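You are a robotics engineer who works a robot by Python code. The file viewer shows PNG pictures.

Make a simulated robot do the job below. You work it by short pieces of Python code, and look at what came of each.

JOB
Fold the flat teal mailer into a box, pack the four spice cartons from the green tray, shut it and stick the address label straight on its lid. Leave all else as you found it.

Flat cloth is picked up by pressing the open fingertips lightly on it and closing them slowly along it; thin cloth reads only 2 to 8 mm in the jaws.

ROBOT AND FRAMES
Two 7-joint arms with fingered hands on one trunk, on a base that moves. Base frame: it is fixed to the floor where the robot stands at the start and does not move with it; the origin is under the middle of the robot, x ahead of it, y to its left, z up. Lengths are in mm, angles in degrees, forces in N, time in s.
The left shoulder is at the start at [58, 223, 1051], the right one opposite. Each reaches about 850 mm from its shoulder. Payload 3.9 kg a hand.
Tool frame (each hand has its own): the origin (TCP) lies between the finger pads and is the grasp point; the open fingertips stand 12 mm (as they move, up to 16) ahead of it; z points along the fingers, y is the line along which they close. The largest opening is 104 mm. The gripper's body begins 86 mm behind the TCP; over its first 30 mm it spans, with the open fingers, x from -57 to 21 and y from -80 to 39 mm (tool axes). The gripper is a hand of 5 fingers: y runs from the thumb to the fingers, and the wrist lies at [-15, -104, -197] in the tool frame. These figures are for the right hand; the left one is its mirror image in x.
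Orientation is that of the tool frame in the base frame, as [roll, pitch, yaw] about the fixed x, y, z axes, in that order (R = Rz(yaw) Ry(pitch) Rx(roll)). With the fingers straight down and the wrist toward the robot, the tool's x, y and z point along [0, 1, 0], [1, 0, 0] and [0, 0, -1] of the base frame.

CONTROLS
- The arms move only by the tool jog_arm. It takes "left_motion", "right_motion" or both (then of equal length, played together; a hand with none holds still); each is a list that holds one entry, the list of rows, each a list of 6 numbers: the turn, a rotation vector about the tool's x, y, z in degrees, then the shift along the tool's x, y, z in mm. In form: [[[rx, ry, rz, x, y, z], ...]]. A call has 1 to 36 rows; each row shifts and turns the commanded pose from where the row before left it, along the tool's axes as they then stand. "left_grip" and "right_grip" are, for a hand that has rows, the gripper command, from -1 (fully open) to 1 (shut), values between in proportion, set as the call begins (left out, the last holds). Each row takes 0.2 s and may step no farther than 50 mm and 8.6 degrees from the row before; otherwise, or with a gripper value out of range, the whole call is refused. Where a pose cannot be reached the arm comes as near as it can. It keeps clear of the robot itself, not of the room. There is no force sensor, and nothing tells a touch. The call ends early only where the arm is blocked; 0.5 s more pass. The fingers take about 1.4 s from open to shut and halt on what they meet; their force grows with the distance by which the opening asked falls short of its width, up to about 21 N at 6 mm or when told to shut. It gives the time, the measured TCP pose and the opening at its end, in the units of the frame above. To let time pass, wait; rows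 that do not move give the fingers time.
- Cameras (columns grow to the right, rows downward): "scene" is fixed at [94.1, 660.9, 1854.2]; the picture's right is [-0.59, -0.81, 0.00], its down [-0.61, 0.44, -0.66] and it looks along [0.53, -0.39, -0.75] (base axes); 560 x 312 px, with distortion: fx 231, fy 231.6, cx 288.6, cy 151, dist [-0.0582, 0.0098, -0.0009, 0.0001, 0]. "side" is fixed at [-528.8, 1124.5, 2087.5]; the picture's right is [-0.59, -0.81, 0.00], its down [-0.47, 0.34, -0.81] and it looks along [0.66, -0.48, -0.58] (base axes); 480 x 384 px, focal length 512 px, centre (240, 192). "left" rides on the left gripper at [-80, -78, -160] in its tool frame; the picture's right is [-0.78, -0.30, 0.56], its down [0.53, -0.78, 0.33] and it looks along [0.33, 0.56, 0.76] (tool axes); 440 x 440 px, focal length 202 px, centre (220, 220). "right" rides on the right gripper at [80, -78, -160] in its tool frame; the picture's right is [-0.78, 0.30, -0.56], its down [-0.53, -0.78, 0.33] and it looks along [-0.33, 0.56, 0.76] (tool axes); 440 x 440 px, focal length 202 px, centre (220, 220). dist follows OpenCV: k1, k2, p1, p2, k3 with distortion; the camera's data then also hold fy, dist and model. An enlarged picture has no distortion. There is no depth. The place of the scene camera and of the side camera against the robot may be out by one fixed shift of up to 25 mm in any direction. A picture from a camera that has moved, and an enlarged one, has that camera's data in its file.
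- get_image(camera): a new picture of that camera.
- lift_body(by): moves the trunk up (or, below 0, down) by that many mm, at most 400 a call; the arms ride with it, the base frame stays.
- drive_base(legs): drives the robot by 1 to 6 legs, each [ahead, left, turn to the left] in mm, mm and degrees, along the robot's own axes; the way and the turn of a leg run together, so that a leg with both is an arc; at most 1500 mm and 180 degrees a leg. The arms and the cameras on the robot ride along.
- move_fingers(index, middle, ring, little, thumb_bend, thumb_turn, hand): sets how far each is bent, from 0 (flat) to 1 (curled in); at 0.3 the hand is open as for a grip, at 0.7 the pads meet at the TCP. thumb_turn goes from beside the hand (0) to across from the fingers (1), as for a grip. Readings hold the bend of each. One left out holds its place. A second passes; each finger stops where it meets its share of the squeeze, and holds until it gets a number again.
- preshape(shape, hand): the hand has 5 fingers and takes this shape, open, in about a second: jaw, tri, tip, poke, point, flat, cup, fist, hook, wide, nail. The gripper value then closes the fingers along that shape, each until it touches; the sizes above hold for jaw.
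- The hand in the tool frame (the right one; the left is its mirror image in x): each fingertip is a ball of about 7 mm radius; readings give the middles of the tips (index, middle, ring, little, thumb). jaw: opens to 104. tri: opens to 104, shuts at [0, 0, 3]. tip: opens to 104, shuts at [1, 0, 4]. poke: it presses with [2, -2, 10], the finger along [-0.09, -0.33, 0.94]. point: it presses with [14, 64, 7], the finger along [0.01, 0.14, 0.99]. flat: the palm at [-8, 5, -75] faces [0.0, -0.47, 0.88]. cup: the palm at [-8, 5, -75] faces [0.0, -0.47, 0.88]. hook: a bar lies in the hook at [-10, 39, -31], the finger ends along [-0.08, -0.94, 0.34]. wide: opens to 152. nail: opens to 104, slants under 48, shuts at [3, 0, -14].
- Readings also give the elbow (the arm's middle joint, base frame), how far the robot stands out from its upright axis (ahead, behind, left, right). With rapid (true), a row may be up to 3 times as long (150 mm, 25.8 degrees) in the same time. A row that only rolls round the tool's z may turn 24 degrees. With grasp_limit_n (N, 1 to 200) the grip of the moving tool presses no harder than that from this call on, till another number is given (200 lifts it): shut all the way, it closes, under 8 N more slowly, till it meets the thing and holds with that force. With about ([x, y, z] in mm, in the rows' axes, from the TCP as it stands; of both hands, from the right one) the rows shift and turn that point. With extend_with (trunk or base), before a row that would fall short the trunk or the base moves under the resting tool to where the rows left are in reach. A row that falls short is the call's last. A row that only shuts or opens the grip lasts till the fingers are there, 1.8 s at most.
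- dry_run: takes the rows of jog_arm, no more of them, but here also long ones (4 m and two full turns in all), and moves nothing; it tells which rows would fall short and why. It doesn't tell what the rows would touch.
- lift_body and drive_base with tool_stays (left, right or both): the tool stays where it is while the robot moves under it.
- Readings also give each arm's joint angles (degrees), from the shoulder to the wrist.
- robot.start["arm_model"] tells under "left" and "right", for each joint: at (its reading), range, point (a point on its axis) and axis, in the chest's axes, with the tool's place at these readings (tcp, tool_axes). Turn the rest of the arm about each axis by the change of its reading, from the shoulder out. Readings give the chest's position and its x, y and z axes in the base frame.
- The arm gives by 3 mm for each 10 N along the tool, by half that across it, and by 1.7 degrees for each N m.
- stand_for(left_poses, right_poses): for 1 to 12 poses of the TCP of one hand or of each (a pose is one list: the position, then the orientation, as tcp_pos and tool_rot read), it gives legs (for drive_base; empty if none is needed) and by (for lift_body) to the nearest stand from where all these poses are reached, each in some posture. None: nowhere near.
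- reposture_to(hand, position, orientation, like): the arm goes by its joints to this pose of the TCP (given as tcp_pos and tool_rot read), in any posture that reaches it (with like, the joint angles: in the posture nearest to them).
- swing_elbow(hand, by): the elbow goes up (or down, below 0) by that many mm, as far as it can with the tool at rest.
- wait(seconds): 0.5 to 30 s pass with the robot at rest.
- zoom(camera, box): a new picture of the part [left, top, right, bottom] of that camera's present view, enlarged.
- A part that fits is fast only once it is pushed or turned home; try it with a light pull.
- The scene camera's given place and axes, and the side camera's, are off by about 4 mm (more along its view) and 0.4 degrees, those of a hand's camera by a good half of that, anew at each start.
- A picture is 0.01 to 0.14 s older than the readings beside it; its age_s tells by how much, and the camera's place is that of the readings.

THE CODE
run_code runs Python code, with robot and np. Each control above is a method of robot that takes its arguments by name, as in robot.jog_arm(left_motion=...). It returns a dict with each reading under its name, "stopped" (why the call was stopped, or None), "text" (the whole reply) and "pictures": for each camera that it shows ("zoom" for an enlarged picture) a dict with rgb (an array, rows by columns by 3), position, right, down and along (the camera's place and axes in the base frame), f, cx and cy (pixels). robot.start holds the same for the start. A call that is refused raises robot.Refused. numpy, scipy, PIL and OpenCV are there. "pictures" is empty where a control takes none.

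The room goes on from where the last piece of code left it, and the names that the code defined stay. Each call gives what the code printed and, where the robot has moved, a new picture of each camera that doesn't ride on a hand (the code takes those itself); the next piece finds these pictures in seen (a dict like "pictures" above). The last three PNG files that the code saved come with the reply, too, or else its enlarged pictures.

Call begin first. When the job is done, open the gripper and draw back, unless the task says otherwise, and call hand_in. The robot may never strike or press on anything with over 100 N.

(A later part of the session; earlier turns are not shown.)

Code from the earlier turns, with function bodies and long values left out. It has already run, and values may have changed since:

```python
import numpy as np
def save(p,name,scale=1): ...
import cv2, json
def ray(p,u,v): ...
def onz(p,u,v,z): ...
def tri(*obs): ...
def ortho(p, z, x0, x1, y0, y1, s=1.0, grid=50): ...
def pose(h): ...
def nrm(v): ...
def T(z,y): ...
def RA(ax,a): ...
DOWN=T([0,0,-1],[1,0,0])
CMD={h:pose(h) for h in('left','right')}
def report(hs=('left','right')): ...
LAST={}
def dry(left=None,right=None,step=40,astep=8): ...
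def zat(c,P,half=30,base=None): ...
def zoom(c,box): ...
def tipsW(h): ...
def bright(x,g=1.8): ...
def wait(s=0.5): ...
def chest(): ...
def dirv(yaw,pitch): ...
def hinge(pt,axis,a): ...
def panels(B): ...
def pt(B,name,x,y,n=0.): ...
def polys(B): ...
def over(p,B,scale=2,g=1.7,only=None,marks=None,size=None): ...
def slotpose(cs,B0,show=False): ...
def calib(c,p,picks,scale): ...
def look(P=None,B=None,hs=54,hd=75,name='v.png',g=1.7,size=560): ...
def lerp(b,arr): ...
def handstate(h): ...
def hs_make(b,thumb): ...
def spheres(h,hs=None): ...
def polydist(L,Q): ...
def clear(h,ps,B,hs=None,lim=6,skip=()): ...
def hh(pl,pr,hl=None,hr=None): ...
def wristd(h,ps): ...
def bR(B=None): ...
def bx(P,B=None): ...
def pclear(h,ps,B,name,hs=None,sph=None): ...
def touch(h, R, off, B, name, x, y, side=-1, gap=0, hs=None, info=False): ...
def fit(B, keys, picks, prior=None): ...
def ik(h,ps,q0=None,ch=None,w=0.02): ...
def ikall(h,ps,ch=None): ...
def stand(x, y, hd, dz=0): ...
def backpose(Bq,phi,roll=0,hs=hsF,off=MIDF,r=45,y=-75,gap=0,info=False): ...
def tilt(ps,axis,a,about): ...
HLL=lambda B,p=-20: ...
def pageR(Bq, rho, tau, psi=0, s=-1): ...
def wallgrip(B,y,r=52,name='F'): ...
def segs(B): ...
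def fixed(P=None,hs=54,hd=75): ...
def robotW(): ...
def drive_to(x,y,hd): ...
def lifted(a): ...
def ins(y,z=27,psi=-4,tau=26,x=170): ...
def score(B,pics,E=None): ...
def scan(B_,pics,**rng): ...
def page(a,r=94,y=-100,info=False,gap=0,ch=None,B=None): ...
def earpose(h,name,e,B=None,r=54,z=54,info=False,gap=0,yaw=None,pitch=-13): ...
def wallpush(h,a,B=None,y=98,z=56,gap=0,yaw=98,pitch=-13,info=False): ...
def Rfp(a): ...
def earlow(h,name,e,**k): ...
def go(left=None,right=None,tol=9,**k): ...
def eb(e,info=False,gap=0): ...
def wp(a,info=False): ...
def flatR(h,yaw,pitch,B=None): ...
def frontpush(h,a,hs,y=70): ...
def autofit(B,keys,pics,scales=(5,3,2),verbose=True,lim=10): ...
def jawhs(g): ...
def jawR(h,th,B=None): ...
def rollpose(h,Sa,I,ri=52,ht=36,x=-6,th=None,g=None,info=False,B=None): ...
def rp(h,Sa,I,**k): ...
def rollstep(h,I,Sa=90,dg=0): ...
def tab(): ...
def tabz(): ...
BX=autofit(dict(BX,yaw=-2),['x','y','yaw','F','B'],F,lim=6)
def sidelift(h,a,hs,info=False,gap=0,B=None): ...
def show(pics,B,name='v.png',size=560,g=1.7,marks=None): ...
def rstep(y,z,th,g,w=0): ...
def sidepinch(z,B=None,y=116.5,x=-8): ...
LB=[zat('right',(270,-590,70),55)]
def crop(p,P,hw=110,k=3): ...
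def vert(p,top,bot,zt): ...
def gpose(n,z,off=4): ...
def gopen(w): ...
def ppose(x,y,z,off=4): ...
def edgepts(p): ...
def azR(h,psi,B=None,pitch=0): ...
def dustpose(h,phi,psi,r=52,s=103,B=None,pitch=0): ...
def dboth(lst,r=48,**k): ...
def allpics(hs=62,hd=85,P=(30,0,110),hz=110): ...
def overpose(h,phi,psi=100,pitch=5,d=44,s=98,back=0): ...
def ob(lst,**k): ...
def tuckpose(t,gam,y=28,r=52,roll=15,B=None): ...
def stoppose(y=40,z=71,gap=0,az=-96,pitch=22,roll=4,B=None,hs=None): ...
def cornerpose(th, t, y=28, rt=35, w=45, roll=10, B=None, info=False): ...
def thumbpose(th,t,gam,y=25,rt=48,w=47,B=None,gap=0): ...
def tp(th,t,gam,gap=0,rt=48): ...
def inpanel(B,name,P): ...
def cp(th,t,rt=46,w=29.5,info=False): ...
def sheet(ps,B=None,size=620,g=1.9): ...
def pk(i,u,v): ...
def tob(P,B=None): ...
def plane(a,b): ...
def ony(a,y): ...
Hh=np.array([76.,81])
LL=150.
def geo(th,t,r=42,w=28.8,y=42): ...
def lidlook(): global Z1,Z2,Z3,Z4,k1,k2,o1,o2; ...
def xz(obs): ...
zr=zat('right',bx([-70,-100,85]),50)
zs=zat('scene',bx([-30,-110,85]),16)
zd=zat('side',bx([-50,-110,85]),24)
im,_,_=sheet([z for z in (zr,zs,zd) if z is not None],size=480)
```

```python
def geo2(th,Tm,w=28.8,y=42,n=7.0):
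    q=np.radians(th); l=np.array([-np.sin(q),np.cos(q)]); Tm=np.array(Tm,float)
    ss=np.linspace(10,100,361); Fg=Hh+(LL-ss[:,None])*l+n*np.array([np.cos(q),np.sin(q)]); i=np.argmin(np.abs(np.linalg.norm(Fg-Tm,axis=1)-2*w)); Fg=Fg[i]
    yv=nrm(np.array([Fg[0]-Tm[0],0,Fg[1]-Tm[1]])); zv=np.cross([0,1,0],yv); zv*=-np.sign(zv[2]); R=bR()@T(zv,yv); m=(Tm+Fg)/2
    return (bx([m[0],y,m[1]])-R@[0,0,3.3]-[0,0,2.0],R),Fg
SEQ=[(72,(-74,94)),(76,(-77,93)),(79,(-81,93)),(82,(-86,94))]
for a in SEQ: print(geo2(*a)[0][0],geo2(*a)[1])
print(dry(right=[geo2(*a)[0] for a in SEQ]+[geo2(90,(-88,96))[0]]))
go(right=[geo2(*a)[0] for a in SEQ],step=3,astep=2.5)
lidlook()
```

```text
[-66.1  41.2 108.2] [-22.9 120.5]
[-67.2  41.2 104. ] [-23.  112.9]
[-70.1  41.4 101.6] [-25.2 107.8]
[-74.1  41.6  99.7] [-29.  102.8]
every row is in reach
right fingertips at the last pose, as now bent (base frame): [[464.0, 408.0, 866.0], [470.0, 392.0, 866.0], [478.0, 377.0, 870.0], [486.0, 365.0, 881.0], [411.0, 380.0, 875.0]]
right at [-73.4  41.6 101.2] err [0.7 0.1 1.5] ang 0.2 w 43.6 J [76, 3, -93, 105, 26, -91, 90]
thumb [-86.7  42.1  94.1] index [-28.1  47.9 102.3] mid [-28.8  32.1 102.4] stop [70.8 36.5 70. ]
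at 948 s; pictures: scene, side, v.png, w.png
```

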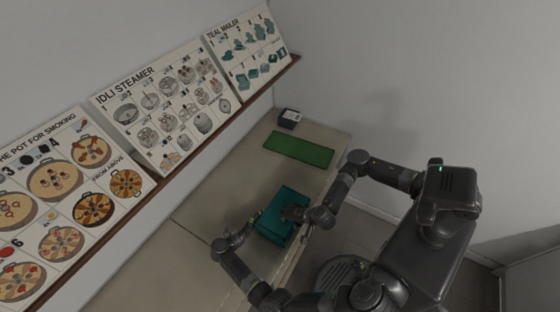

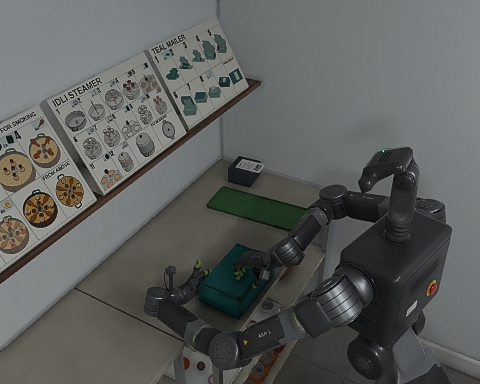

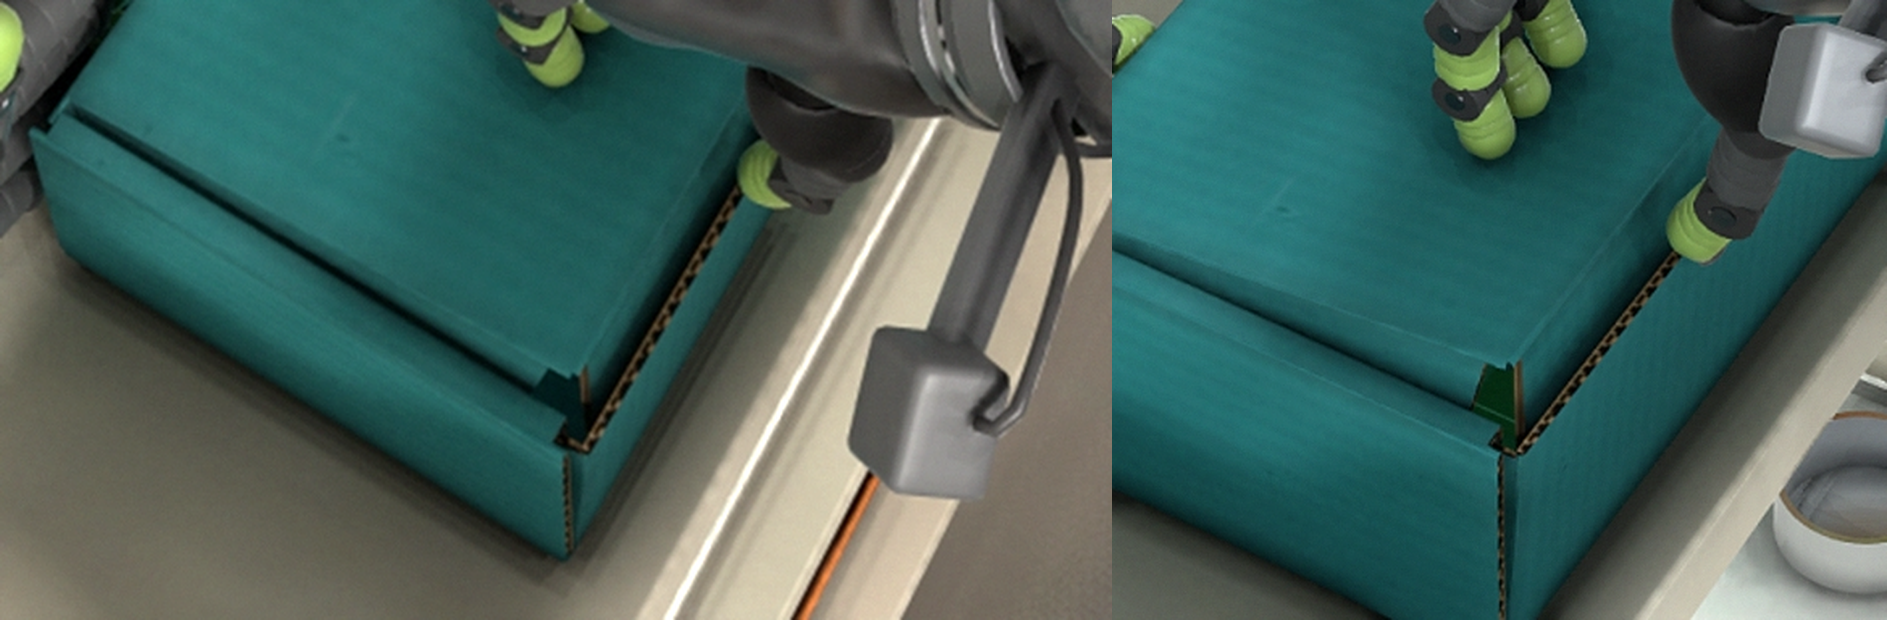

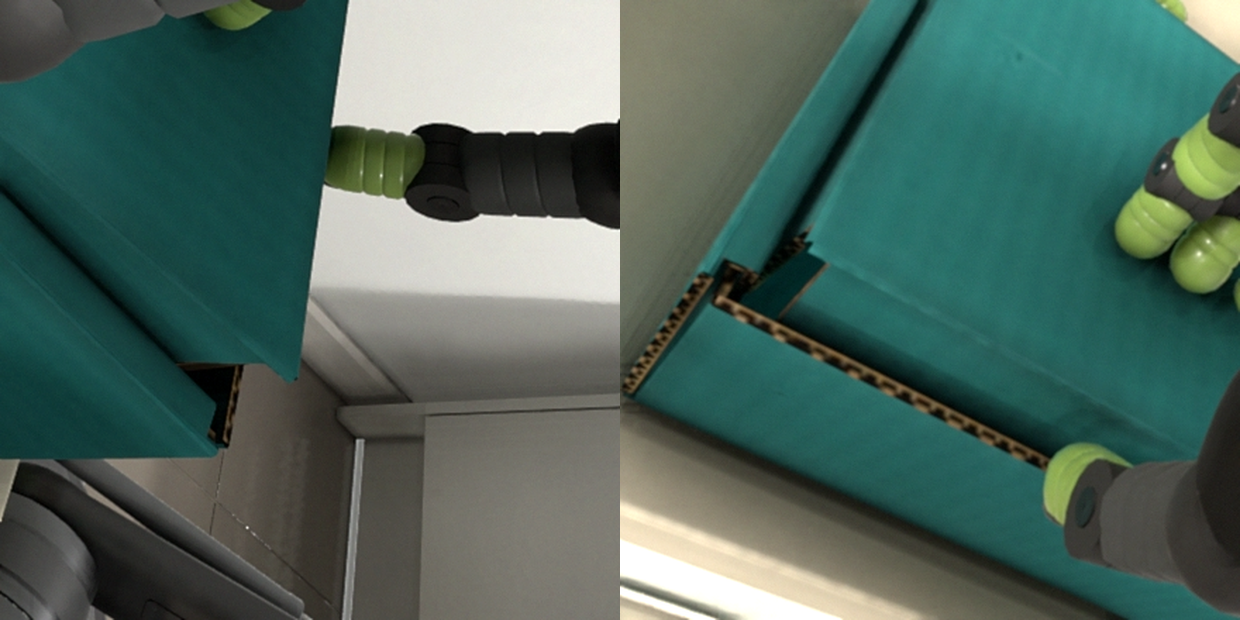

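```python
for a in ((86,(-91,95)),(89,(-93,95)),(91,(-94,95)),(92.5,(-94,94)),(94,(-94,92))):
    q,Fg=geo2(*a); go(right=[q],step=3,astep=2.5,quiet=True); t=tipsW('right'); e=pose('right')[0]-CMD['right'][0]
    print(a,'want',Fg,'index',tob(t[0]),'mid',tob(t[1]),'err',e)
    if e[2]>4.5: break
lidlook()
```

```text
(86, (-91, 95)) want [-33.5  95.7] index [-32.4  47.8  94.1] mid [-34.3  31.3  93.5] err [-0.7  0.1  0.8]
(89, (-93, 95)) want [-35.6  89.9] index [-34.7  48.4  87.5] mid [-35.7  32.   87.4] err [0.7 0.5 0.8]
(91, (-94, 95)) want [-37.1  86. ] index [-34.6  48.5  84. ] mid [-36.   30.9  85.2] err [ 1.7 -0.1  0.3]
(92.5, (-94, 94)) want [-37.4  83.1] index [-36.3  48.7  86.4] mid [-35.9  31.9  87.8] err [2.1 0.9 5.7]
thumb [-93.2  43.   98.7] index [-36.3  48.7  86.4] mid [-35.9  31.9  87.8] stop [70.7 36.6 69.9]
at 953 s; pictures: scene, side, v.png, w.png
```

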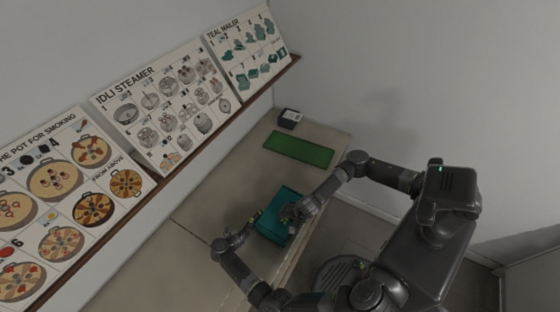

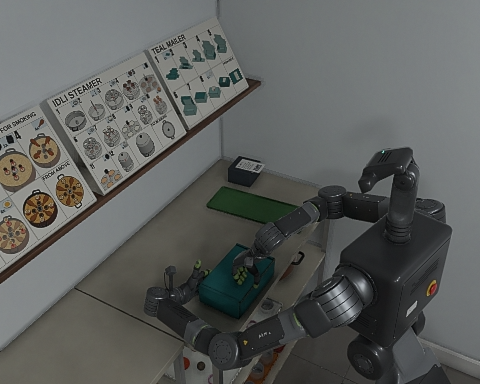

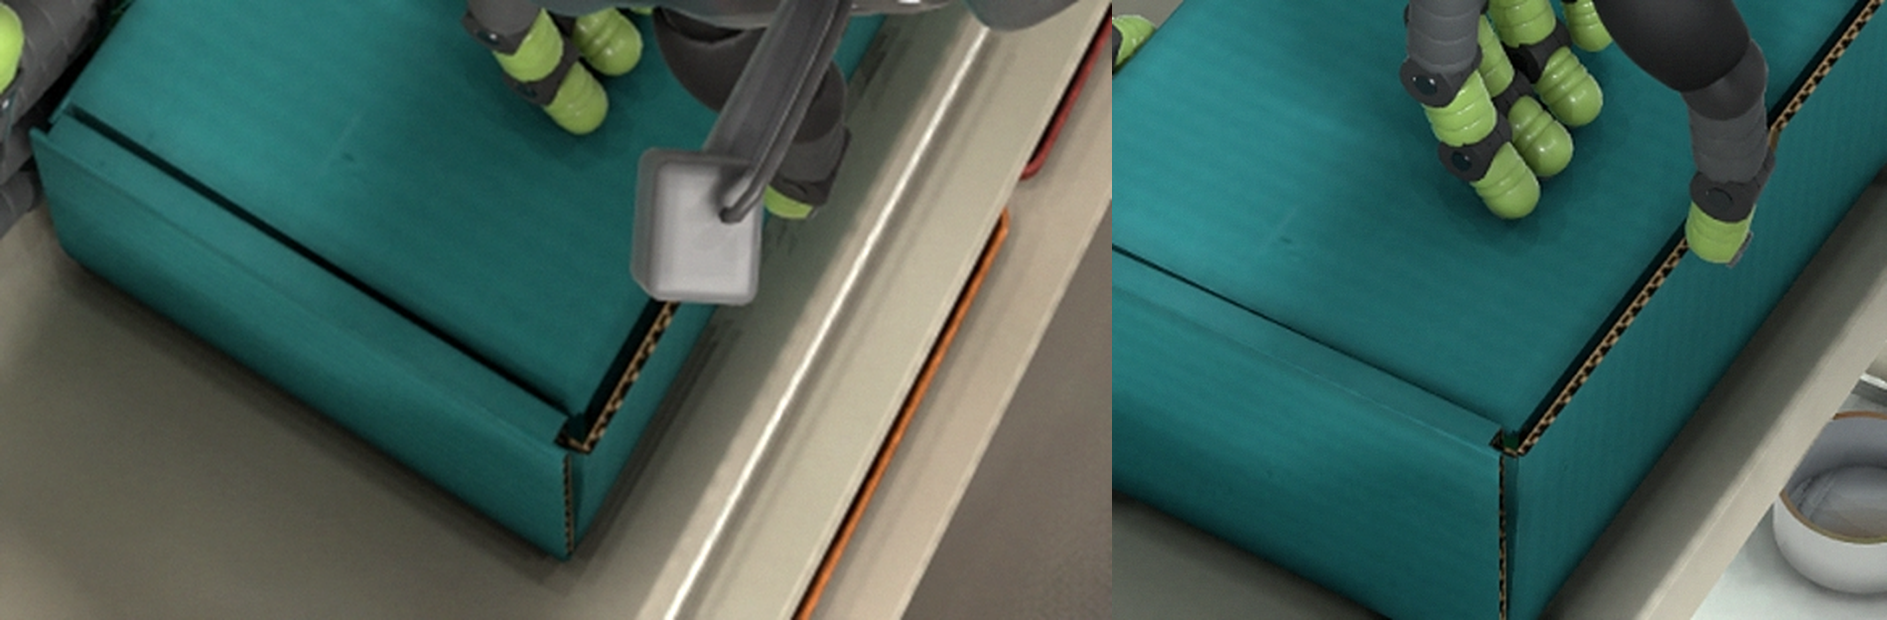

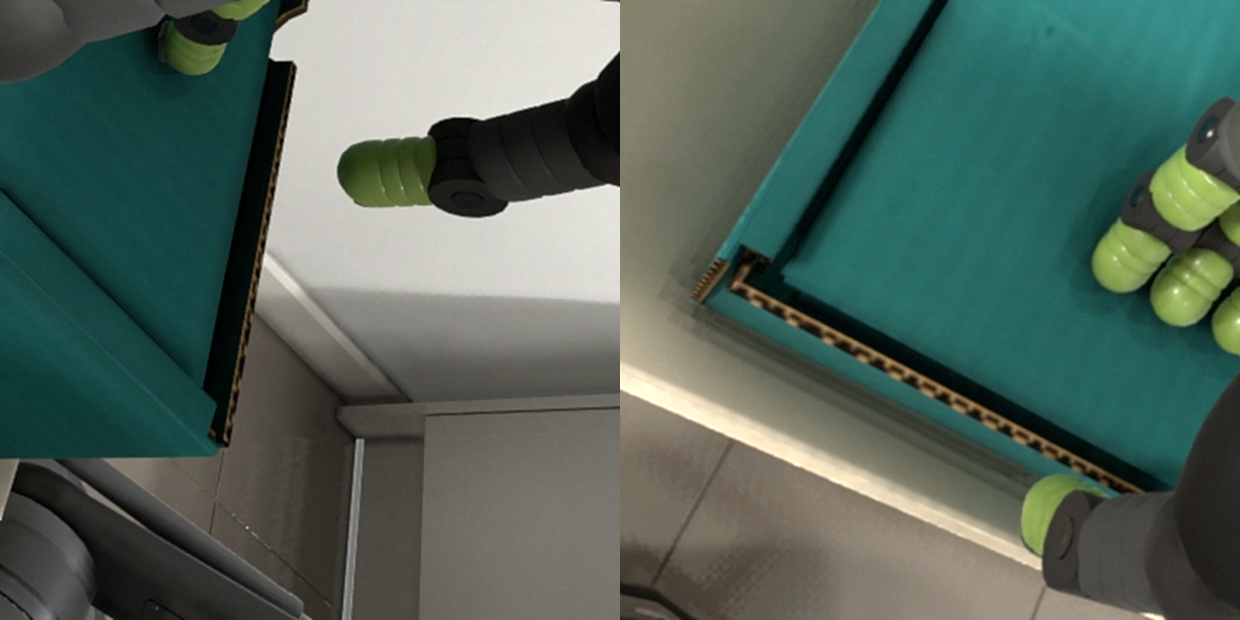

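```python
print(LAST['r']['text'][:600]); report()
wait(3); a=zat('left',bx([-65,100,90]),60)
p,R=CMD['right']; go(right=[(p+[0,0,16],R)],step=2); wait(1); b=zat('left',bx([-65,100,90]),60)
go(right=[(p+[0,0,50],R)],step=6); wait(3); c=zat('left',bx([-65,100,90]),60)
save(np.hstack([bright(x['rgb'],1.9) for x in (a,b,c)]),'x.png',1.3)
lidlook()
```

```text
clock: 952.8
left_tcp_pos: [478.5, 477.0, 860.0]
left_tool_rot: [-130.4, 68.1, 107.7]
left_grip_width: 168.4
left_shape: fingers
left_bend: [0.0, 0.0, 0.0, 0.0, 0.0, 0.0]
left_fingertips: [[-12.0, 96.5, -25.4], [10.4, 105.9, -18.7], [32.9, 97.9, -23.7], [53.6, 74.7, -35.7], [-107.1, -45.6, -90.2]]
left_joint angles: [42.2, 31.5, -22.4, 54.7, 106.2, -96.0, 0.8]
left_elbow: [202.3, 617.9, 953.1]
right_tcp_pos: [435.1, 390.6, 875.5]
right_tool_rot: [-169.2, -0.3, 111.5]
right_grip_width: 44.0
right_shape: jaw
right_bend: [0.54, 0.53, 0.53, 0.53, 0.53, 1.0]
right_fingertips: [[5.8, 28.0, 4.0], [-1
left at [ -3.7 103.4  80. ] err [-0.2 -2.3 -1.3] ang 0.2 w 168.4 J [42, 32, -22, 55, 106, -96, 1]
right at [-79.1  42.8  95.5] err [2.1 0.9 5.7] ang 0.4 w 44.0 J [76, 1, -85, 94, 48, -90, 78]
right at [-78.5  43.8 108. ] err [2.7 1.8 2.2] ang 0.4 w 44.2 J [77, 1, -84, 94, 49, -91, 78]
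right at [-81.1  41.5 141.2] err [ 0.  -0.5  1.4] ang 0.4 w 44.2 J [80, 0, -81, 95, 52, -95, 77]
thumb [-95.3  41.7 144.3] index [-37.7  47.4 131.6] mid [-38.   30.4 133.3] stop [69.  35.1 70. ]
at 963 s; pictures: scene, side, x.png, v.png, w.png
```

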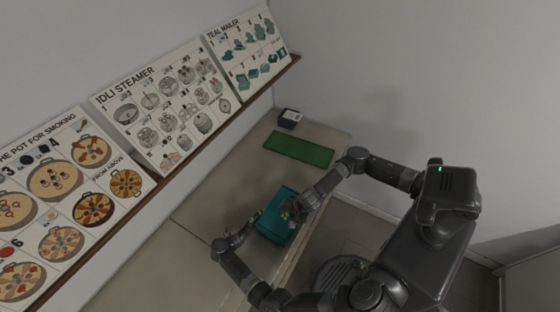

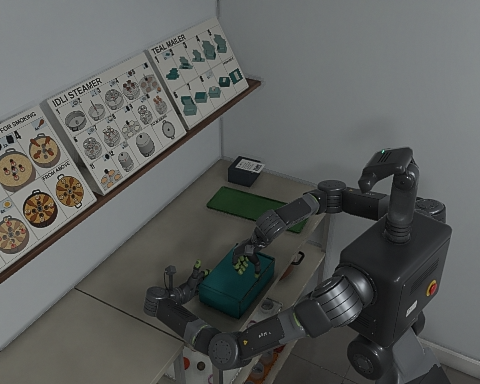

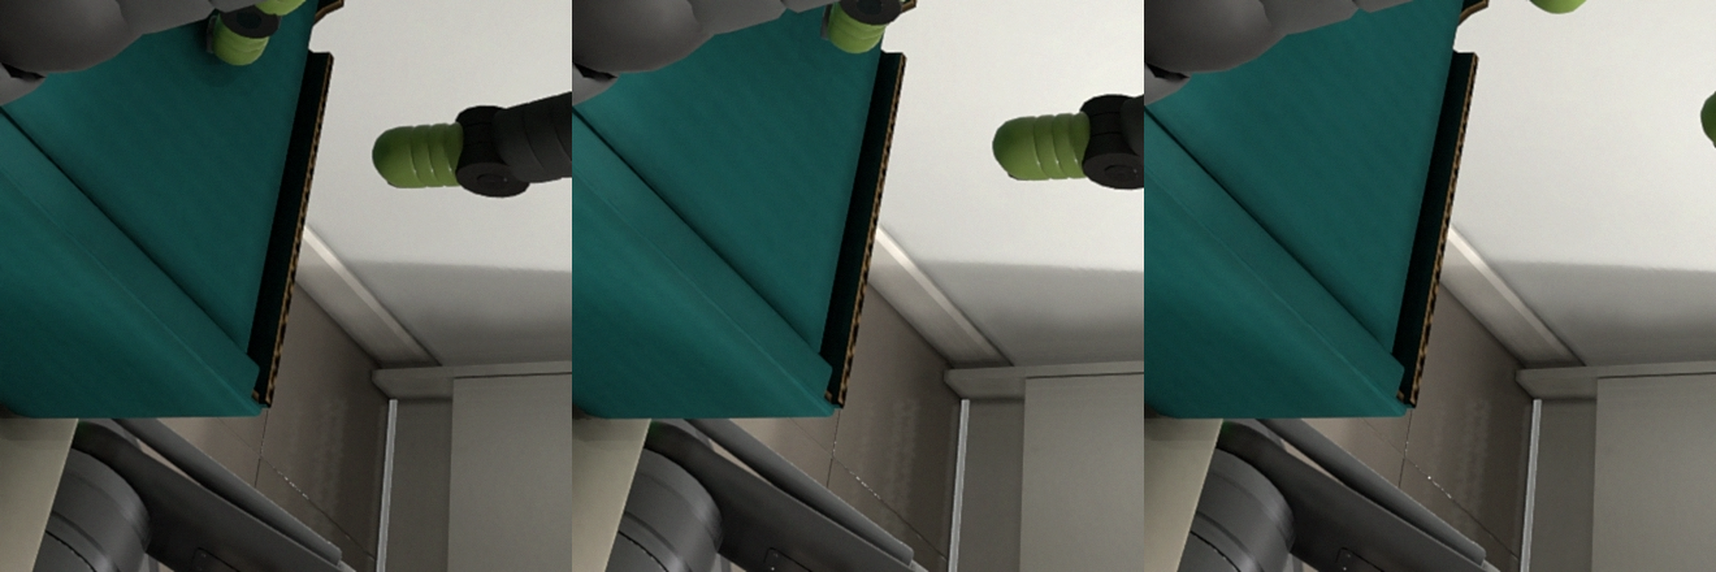

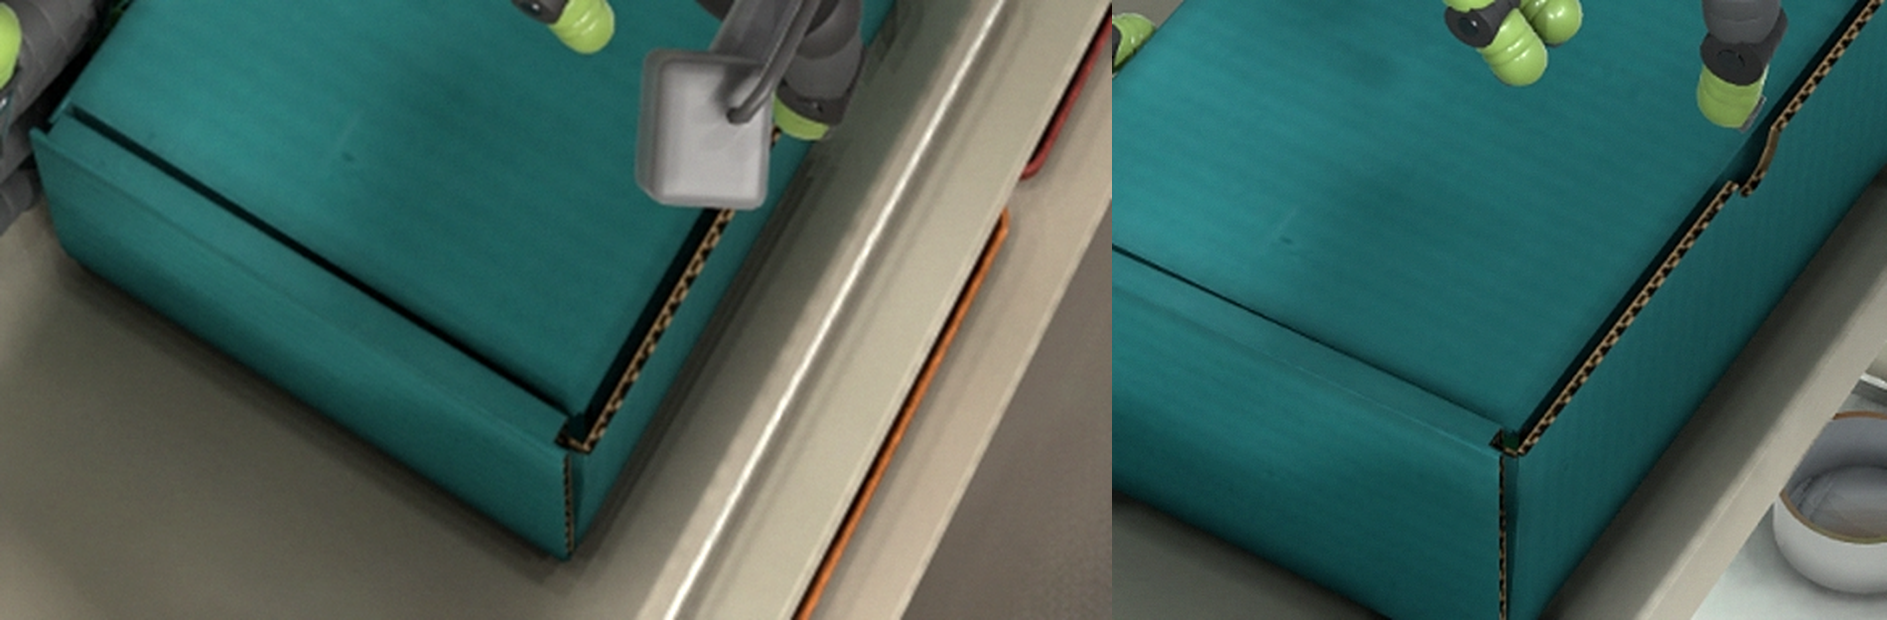

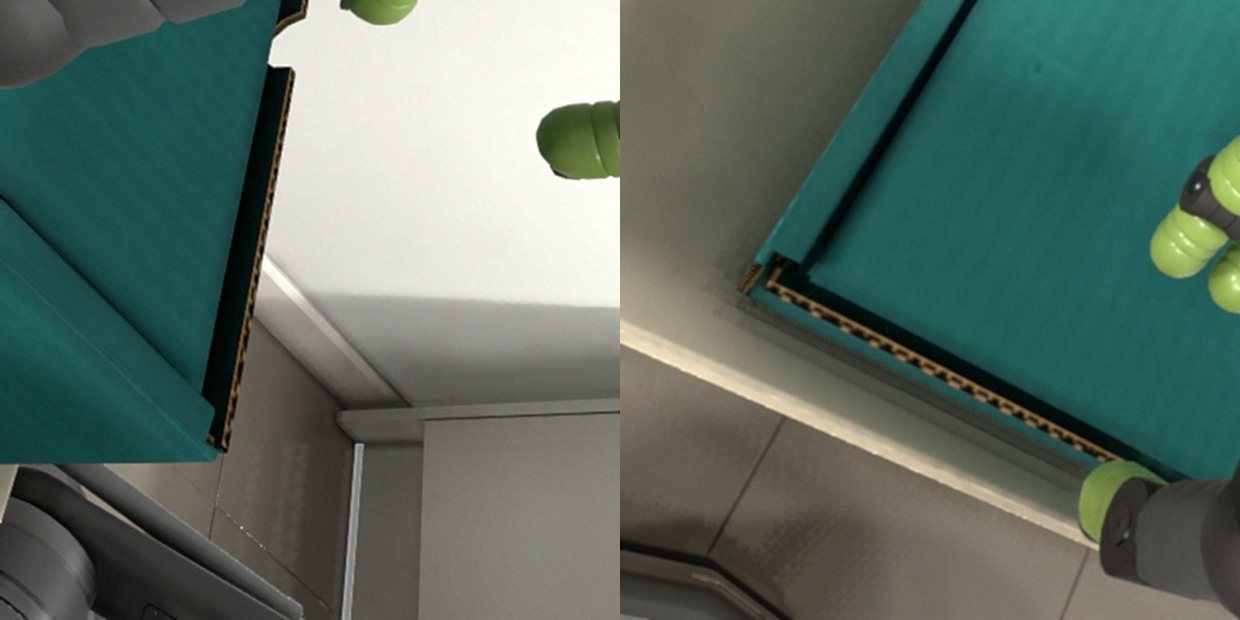

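```python
def thp(x,z,gam=38,y=42):
    R=bR()@RA('y',-gam)@DOWN; return (bx([x,y,z])-R@[-0.6,-28.5,2.8]-[0,0,1.5],R)
go(right=[thp(-104,125,20),thp(-102,95),thp(-100,66)],step=10,astep=6)
print(tob(tipsW('right')[4]),tob(tipsW('right')[1]))
o=[zat('left',bx([-75,105,75]),35)]
for x in (-88,-85,-82.5):
    go(right=[thp(x,66)],step=3,quiet=True); print(x,tob(tipsW('right')[4]),pose('right')[0]-CMD['right'][0],tipsW('left')[0])
wait(1); o.append(zat('left',bx([-75,105,75]),35))
go(right=[thp(-100,66)],step=4,quiet=True); wait(1); o.append(zat('left',bx([-75,105,75]),35))
save(np.hstack([bright(x['rgb'],2) for x in o]),'x.png',1.3)
```

```text
right at [-94.9  43.6  85.4] err [0.4 0.4 1.1] ang 0.3 w 44.2 J [71, 0, -113, 111, -11, -102, 107]
[-101.2   43.    64.8] [-55.2  31.9 100.8]
-88 [-90.   42.9  65.2] [-0.5  0.3  1.5] [69.  35.1 70. ]
-85 [-86.5  43.1  64.9] [-0.3  0.7  1.8] [70.7 37.3 71.1]
-82.5 [-83.5  43.2  65.8] [0.2 0.8 2.7] [71.2 37.3 71.3]
at 972 s; pictures: scene, side, x.png
```

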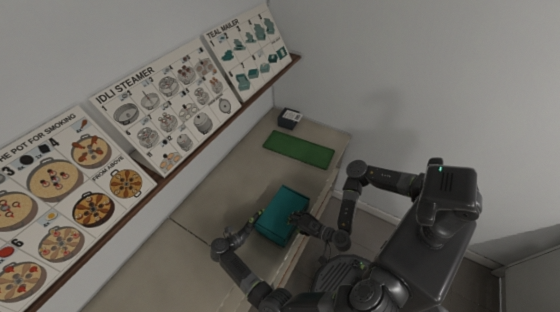

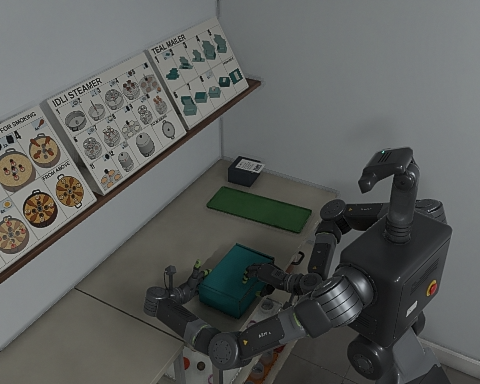

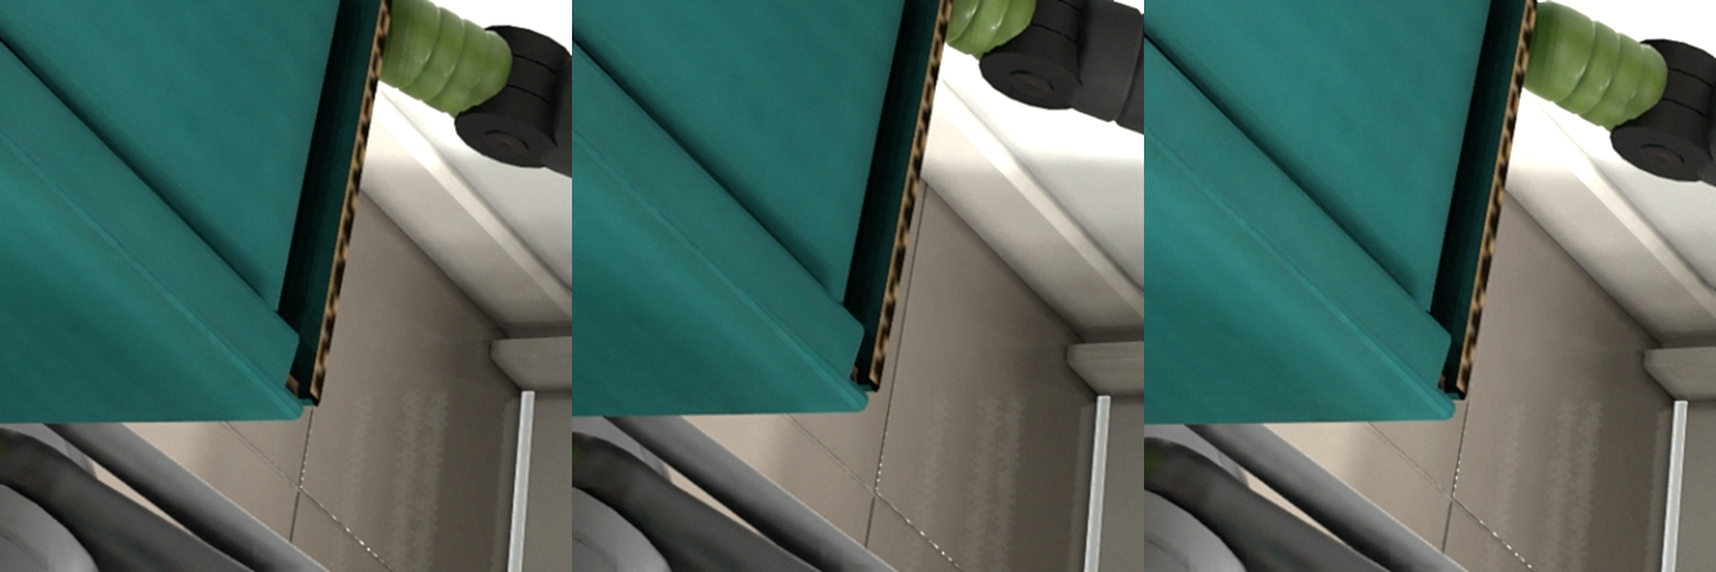

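```python
go(right=[thp(-115,80),thp(-125,170,25)],step=15,astep=6)
p,R=CMD['left']
go(left=[(p+[14,2,0],R)],step=5)
go(left=[(p+[16,55,6],RA('z',3)@R),(p+[10,120,25],RA('z',8)@R),(p+[-20,200,80],RA('z',16)@R)],step=20,astep=6)
go(right=[(np.array([-100,-200,230.]),RA('y',-20)@DOWN)],step=30,astep=7)
BX.update(lid=93,tuck=88,F=88,B=88,dL=90,dR=90)
pics=fixed((-15,0,50),40,56); B1=autofit(BX,['x','y','yaw'],pics); show(pics,B1); show(pics,None,'w.png')
L1=zat('scene',(285,-595,70),12); L2=zat('side',(285,-595,70),22)
im,oL,kL=sheet([L1,L2],g=1.3); save(im,'x.png')
```

```text
right at [-117.    43.6  185.3] err [-0.7 -0.7  2.2] ang 0.3 w 44.2 J [71, 1, -88, 122, 8, -110, 86]
left at [  8.8 105.6  82.5] err [-1.7 -2.1  1.2] ang 0.2 w 168.0 J [46, 30, -23, 48, 105, -98, -2]
left at [-26.6 305.5 162. ] err [-3.1 -0.2  0.7] ang 0.2 w 168.0 J [22, 56, -2, 67, 122, -98, 6]
right at [ -99.3 -200.8  231.1] err [ 0.7 -0.8  1.1] ang 0.3 w 44.2 J [74, 50, -69, 135, 34, -78, 66]
{'x': -18.4, 'y': -4.0, 'yaw': -3.3} median 1.10 inl 0.80
at 981 s; pictures: scene, side, v.png, w.png, x.png
```

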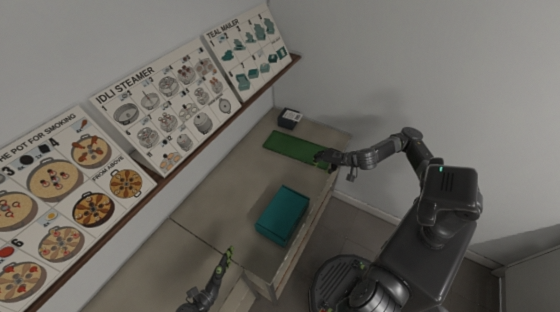

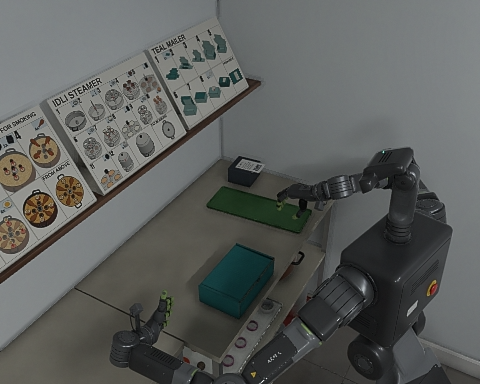

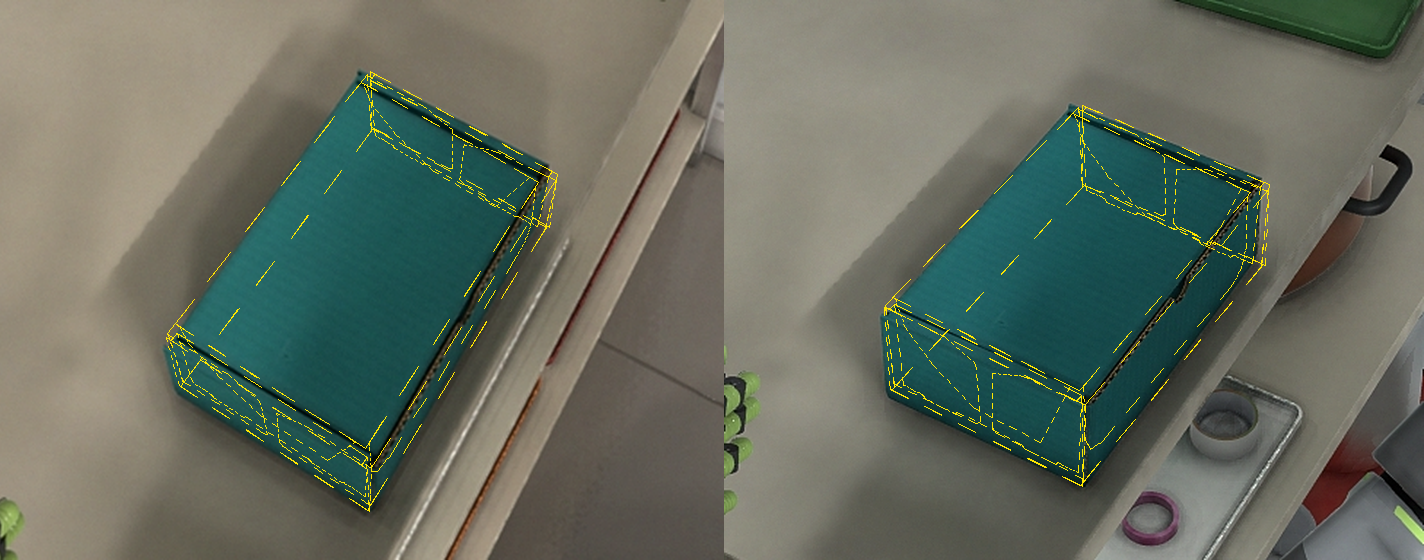

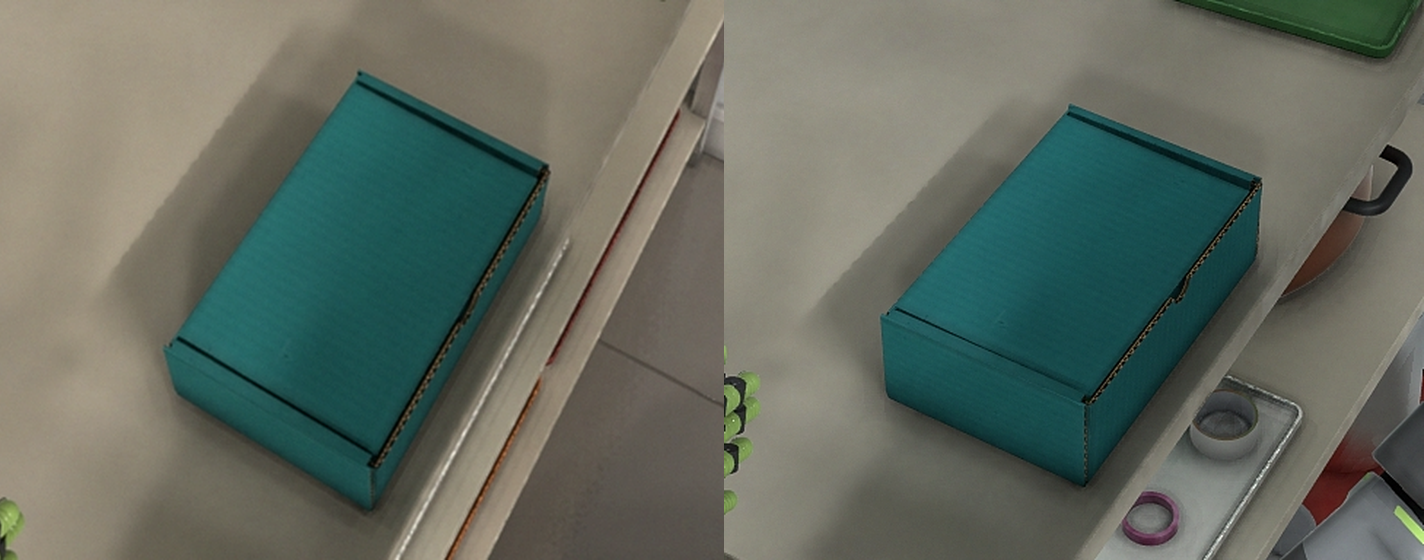

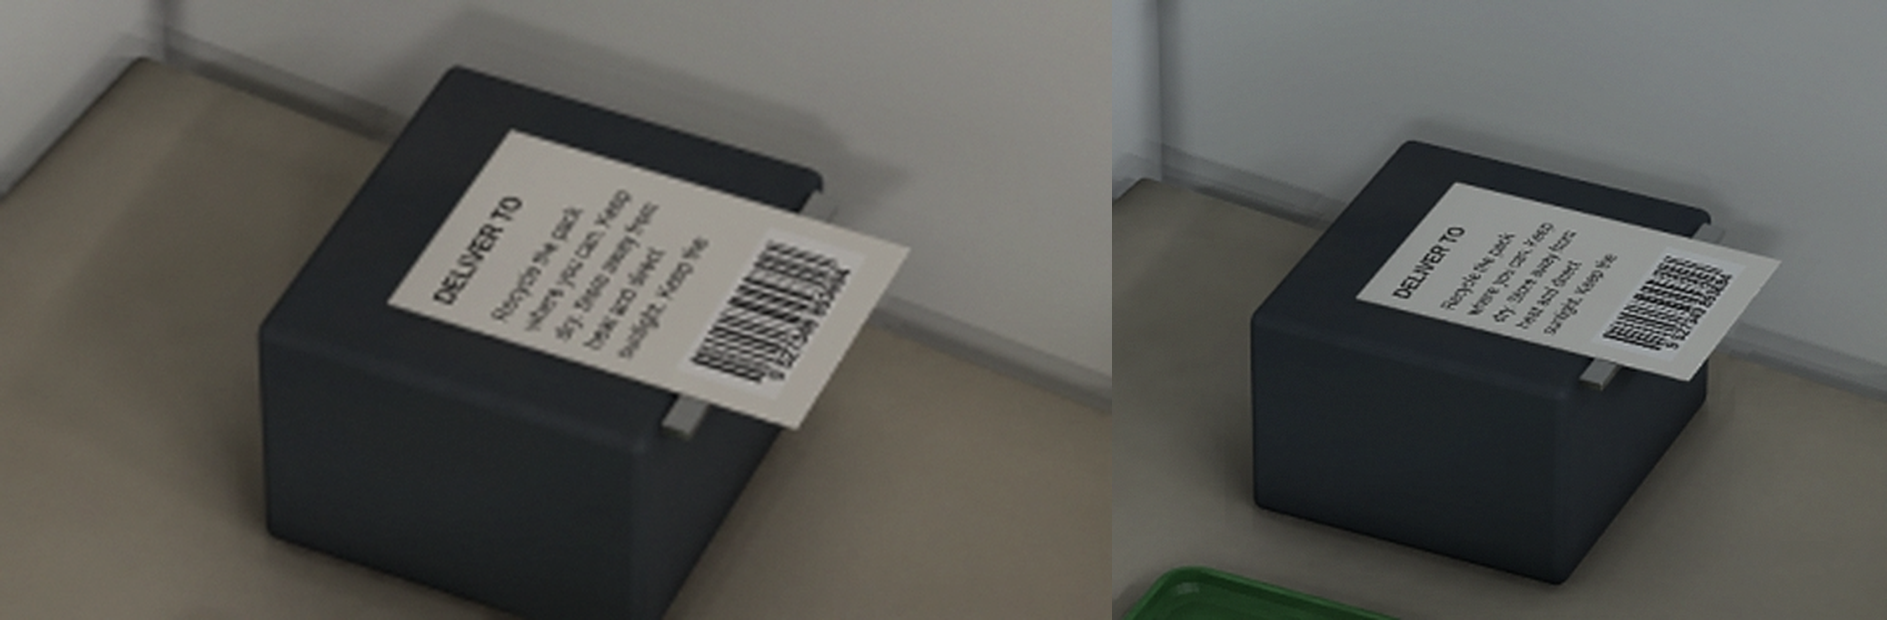

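```python
def p1(u,v): return (L1,u/kL[0],v/kL[0])
def p2(u,v): return (L2,(u-oL[1])/kL[1],v/kL[1])
def p3(u,v): return (LB[0],(u-1320)/1.5,v/1.5)
LC={}
for n,ob_ in dict(A=[p1(387,301),p2(1356,299)],B=[p1(512,129),p2(1456,182),p3(1854,291)],C=[p1(911,248),p2(1781,261)],D=[p1(797,430),p2(1689,381),p3(1554,541)],bar=[p1(687,434),p2(1603,384),p3(1538,388)]).items():
    X,e=tri(*ob_); LC[n]=X; print(n,X,e)
zl=(LC['B'][2]+LC['D'][2])/2
for n,o in dict(A=p1(387,301),B=p1(512,129),C=p1(911,248),D=p1(797,430),c1=p1(262,330),c2=p1(458,66),c3=p1(822,180),c4=p1(640,445),barR=p1(838,203),barL=p1(687,434),barL2=p1(665,426)).items(): print(n,onz(*o,zl))
save(bright(ortho(L1,zl,180,380,-700,-520,s=4,grid=10),1.3),'v.png')
```

```text
A [ 330.1 -585.6   64.2] [0.1, 0.1]
B [ 326.7 -644.8   78.2] [2.1, 0.9, 1.2]
C [ 219.2 -667.5   67.7] [0.6, 0.6]
D [ 205.7 -577.1   78.8] [1.5, 0.9, 0.6]
bar [ 229.  -563.2   78.1] [1.4, 0.9, 0.6]
A [ 321.4 -571.4   78.5]
B [ 327.5 -647.5   78.5]
C [ 213.4 -656.3   78.5]
D [ 206.6 -579.5   78.5]
c1 [ 343.6 -546.    78.5]
c2 [ 353.2 -663.4   78.5]
c3 [ 246.2 -669.2   78.5]
c4 [ 238.3 -555.2   78.5]
barR [ 238.2 -663.    78.5]
barL [ 230.  -564.6   78.5]
barL2 [ 236.2 -564.5   78.5]
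at 981 s; pictures: v.png
```

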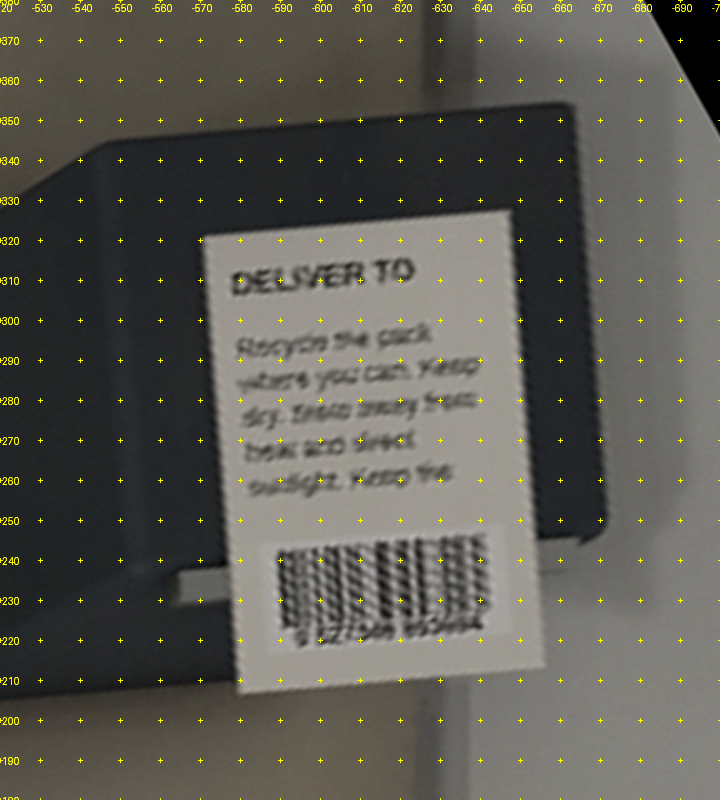

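```python
print('table edge',onz(*p1(1100,395),0),onz(*p1(330,120),0),onz(*p1(145,58),0))
LA=4.3; LE=np.array([210.,-617.9,78.5]); Ru=RA('z',LA)
def labpose(d=10,y=16,gam=60,az=-10,dz=0,back=0):
    R=RA('z',az)@RA('y',-gam)@DOWN
    return (LE+Ru@[d,y,0]+[0,0,2+dz]-back*np.r_[dirv(az,0)],R)
q=labpose()
for sx,sy,hd,dz in((-490,-150,0,-30),(-490,-150,-10,-30),(-480,-170,0,0),(-490,-120,-10,-60)):
    print(sx,sy,hd,dz,ikall('right',q,stand(sx,sy,hd,dz))[:2])
o,n=spheres('right',jawhs(0.5)[0]); Cq=o[:,:3]@q[1].T+q[0]
print('lowest',sorted([(round(c[2]-r),str(m)) for c,r,m in zip(Cq,o[:,3],n)])[:4],'rightmost',sorted([(round(c[1]-r),str(m)) for c,r,m in zip(Cq,o[:,3],n)])[:4])
z=zoom('side',[178,55,250,112.6]); save(bright(z['rgb'],1.5),'v.png',2)
```

```text
table edge [ 179.3 -711.6    0. ] [ 423.  -709.8    0. ] [ 484.1 -707.7    0. ]
-490 -150 0 -30 [([34, 23, 4, 62, -24, 5, 42], [-297, -502, 90]), ([34, 30, -10, 62, 60, 8, -30], [-303, -535, 106])]
-490 -150 -10 -30 [([46, 15, -8, 48, -11, 10, 27], [-294, -496, 118]), ([49, 24, -30, 48, 54, 14, -17], [-300, -535, 137])]
-480 -170 0 0 [([31, 17, 8, 59, -25, 9, 37], [-294, -493, 110]), ([32, 29, -14, 59, 60, 14, -28], [-302, -547, 132])]
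-490 -120 -10 -60 [([48, 22, -13, 53, -8, 6, 33], [-297, -500, 96]), ([49, 24, -18, 53, -160, -6, -170], [-299, -510, 101])]
lowest [(39, 'wrist'), (44, 'wrist'), (45, 'thumb'), (45, 'thumb')] rightmost [(-651, 'little'), (-650, 'little'), (-649, 'little'), (-649, 'little')]
at 981 s; pictures: v.png
```

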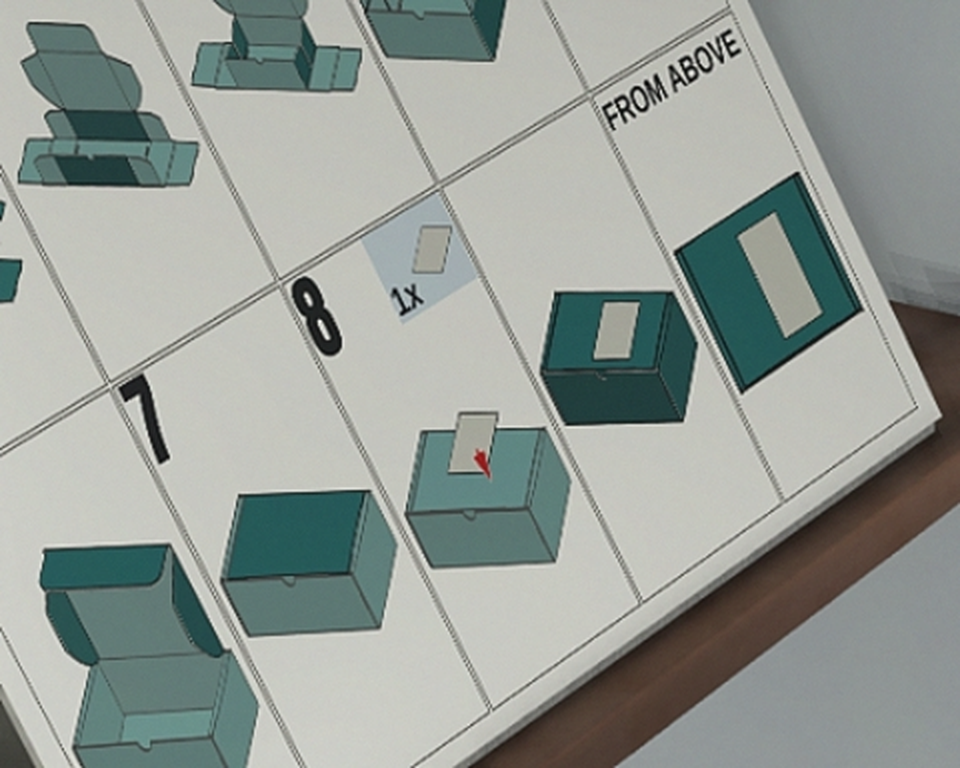

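```python
u0,v0=178+769/960*72,55+282/768*57.6
z=zoom('side',[u0-12.5,v0-10,u0+12.5,v0+10]); A=bright(z['rgb'],1.5); save(A,'w.png',2)
g=z['rgb'].astype(float); teal=((g[...,1]-g[...,0])/(g[...,1]+g[...,0]+4)>0.14)|(g.mean(-1)<45)
nl,lab,st,ce=cv2.connectedComponentsWithStats(teal.astype(np.uint8)); i=lab[192,150] if lab[192,150] else np.argmax(st[1:,4])+1
m=(lab==i).astype(np.uint8); cs,hier=cv2.findContours(m,cv2.RETR_CCOMP,cv2.CHAIN_APPROX_NONE); cs=sorted(cs,key=cv2.contourArea,reverse=True)[:2]
Q=[cv2.approxPolyDP(cv2.convexHull(c),8,True)[:,0].astype(np.float32) for c in cs]; print(Q)
def order(q): 
    return np.array([q[np.argmin(q[:,0])],q[np.argmin(q[:,1])],q[np.argmax(q[:,0])],q[np.argmax(q[:,1])]],np.float32)
Hm=cv2.getPerspectiveTransform(order(Q[0]),np.float32([[79,122],[79,-122],[-79,-122],[-79,122]]))
lq=cv2.perspectiveTransform(order(Q[1])[None],Hm)[0]; print(lq,lq.mean(0))
p,R=CMD['left']; go(left=[(p+[-70,40,50],RA('z',10)@R)],step=25)
go(right=[(np.array([-130,-200,250.]),RA('z',-15)@RA('y',-40)@DOWN)],step=30,astep=7)
drive_to(-485,-150,-5); report(); print(chest())
```

```text
[array([[280.,  64.],
       [358., 231.],
       [212., 331.],
       [131., 160.]], dtype=float32), array([[250., 111.],
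       [310., 231.],
       [267., 265.],
       [206., 144.]], dtype=float32)]
[[ 56.   19.9]
 [ 59.1 -55.3]
 [-55.5 -60. ]
 [-58.9  14.9]] [  0.2 -20.1]
left at [-95.5 344.2 211.2] err [-2.  -1.5 -0.1] ang 0.2 w 168.0 J [-16, 61, 34, 88, 130, -90, 16]
right at [-118.2 -198.8  244.5] err [11.8  1.2 -5.5] ang 8.9 w 44.2 J [71, 47, -74, 144, 11, -92, 78]
!! ['right hand out of reach, approached as far as the arm can: row 3 (row 3: joint 4 at its end (1 is at the shoulder); short by 5.0 mm and 3.0 degrees)']
STOPPED: stopped in leg 1: the robot was blocked (the scanner: something stands in an arm's way); the commanded pose is now the measured one
robot [-485.9 -140.2  -15.4]
left at [-72.  169.9 212.9] err [0. 0. 0.] ang 0.0 w 168.0 J [-16, 61, 34, 88, 130, -90, 16]
right at [ -95.5 -374.1  245.4] err [0. 0. 0.] ang 0.0 w 44.2 J [71, 47, -74, 144, 11, -92, 78]
(array([-502.8, -138.1,  380.7]), array([[ 1. ,  0.3,  0. ],
       [-0.3,  1. , -0. ],
       [-0. , -0. ,  1. ]]))
at 990 s; pictures: scene, side, w.png
```

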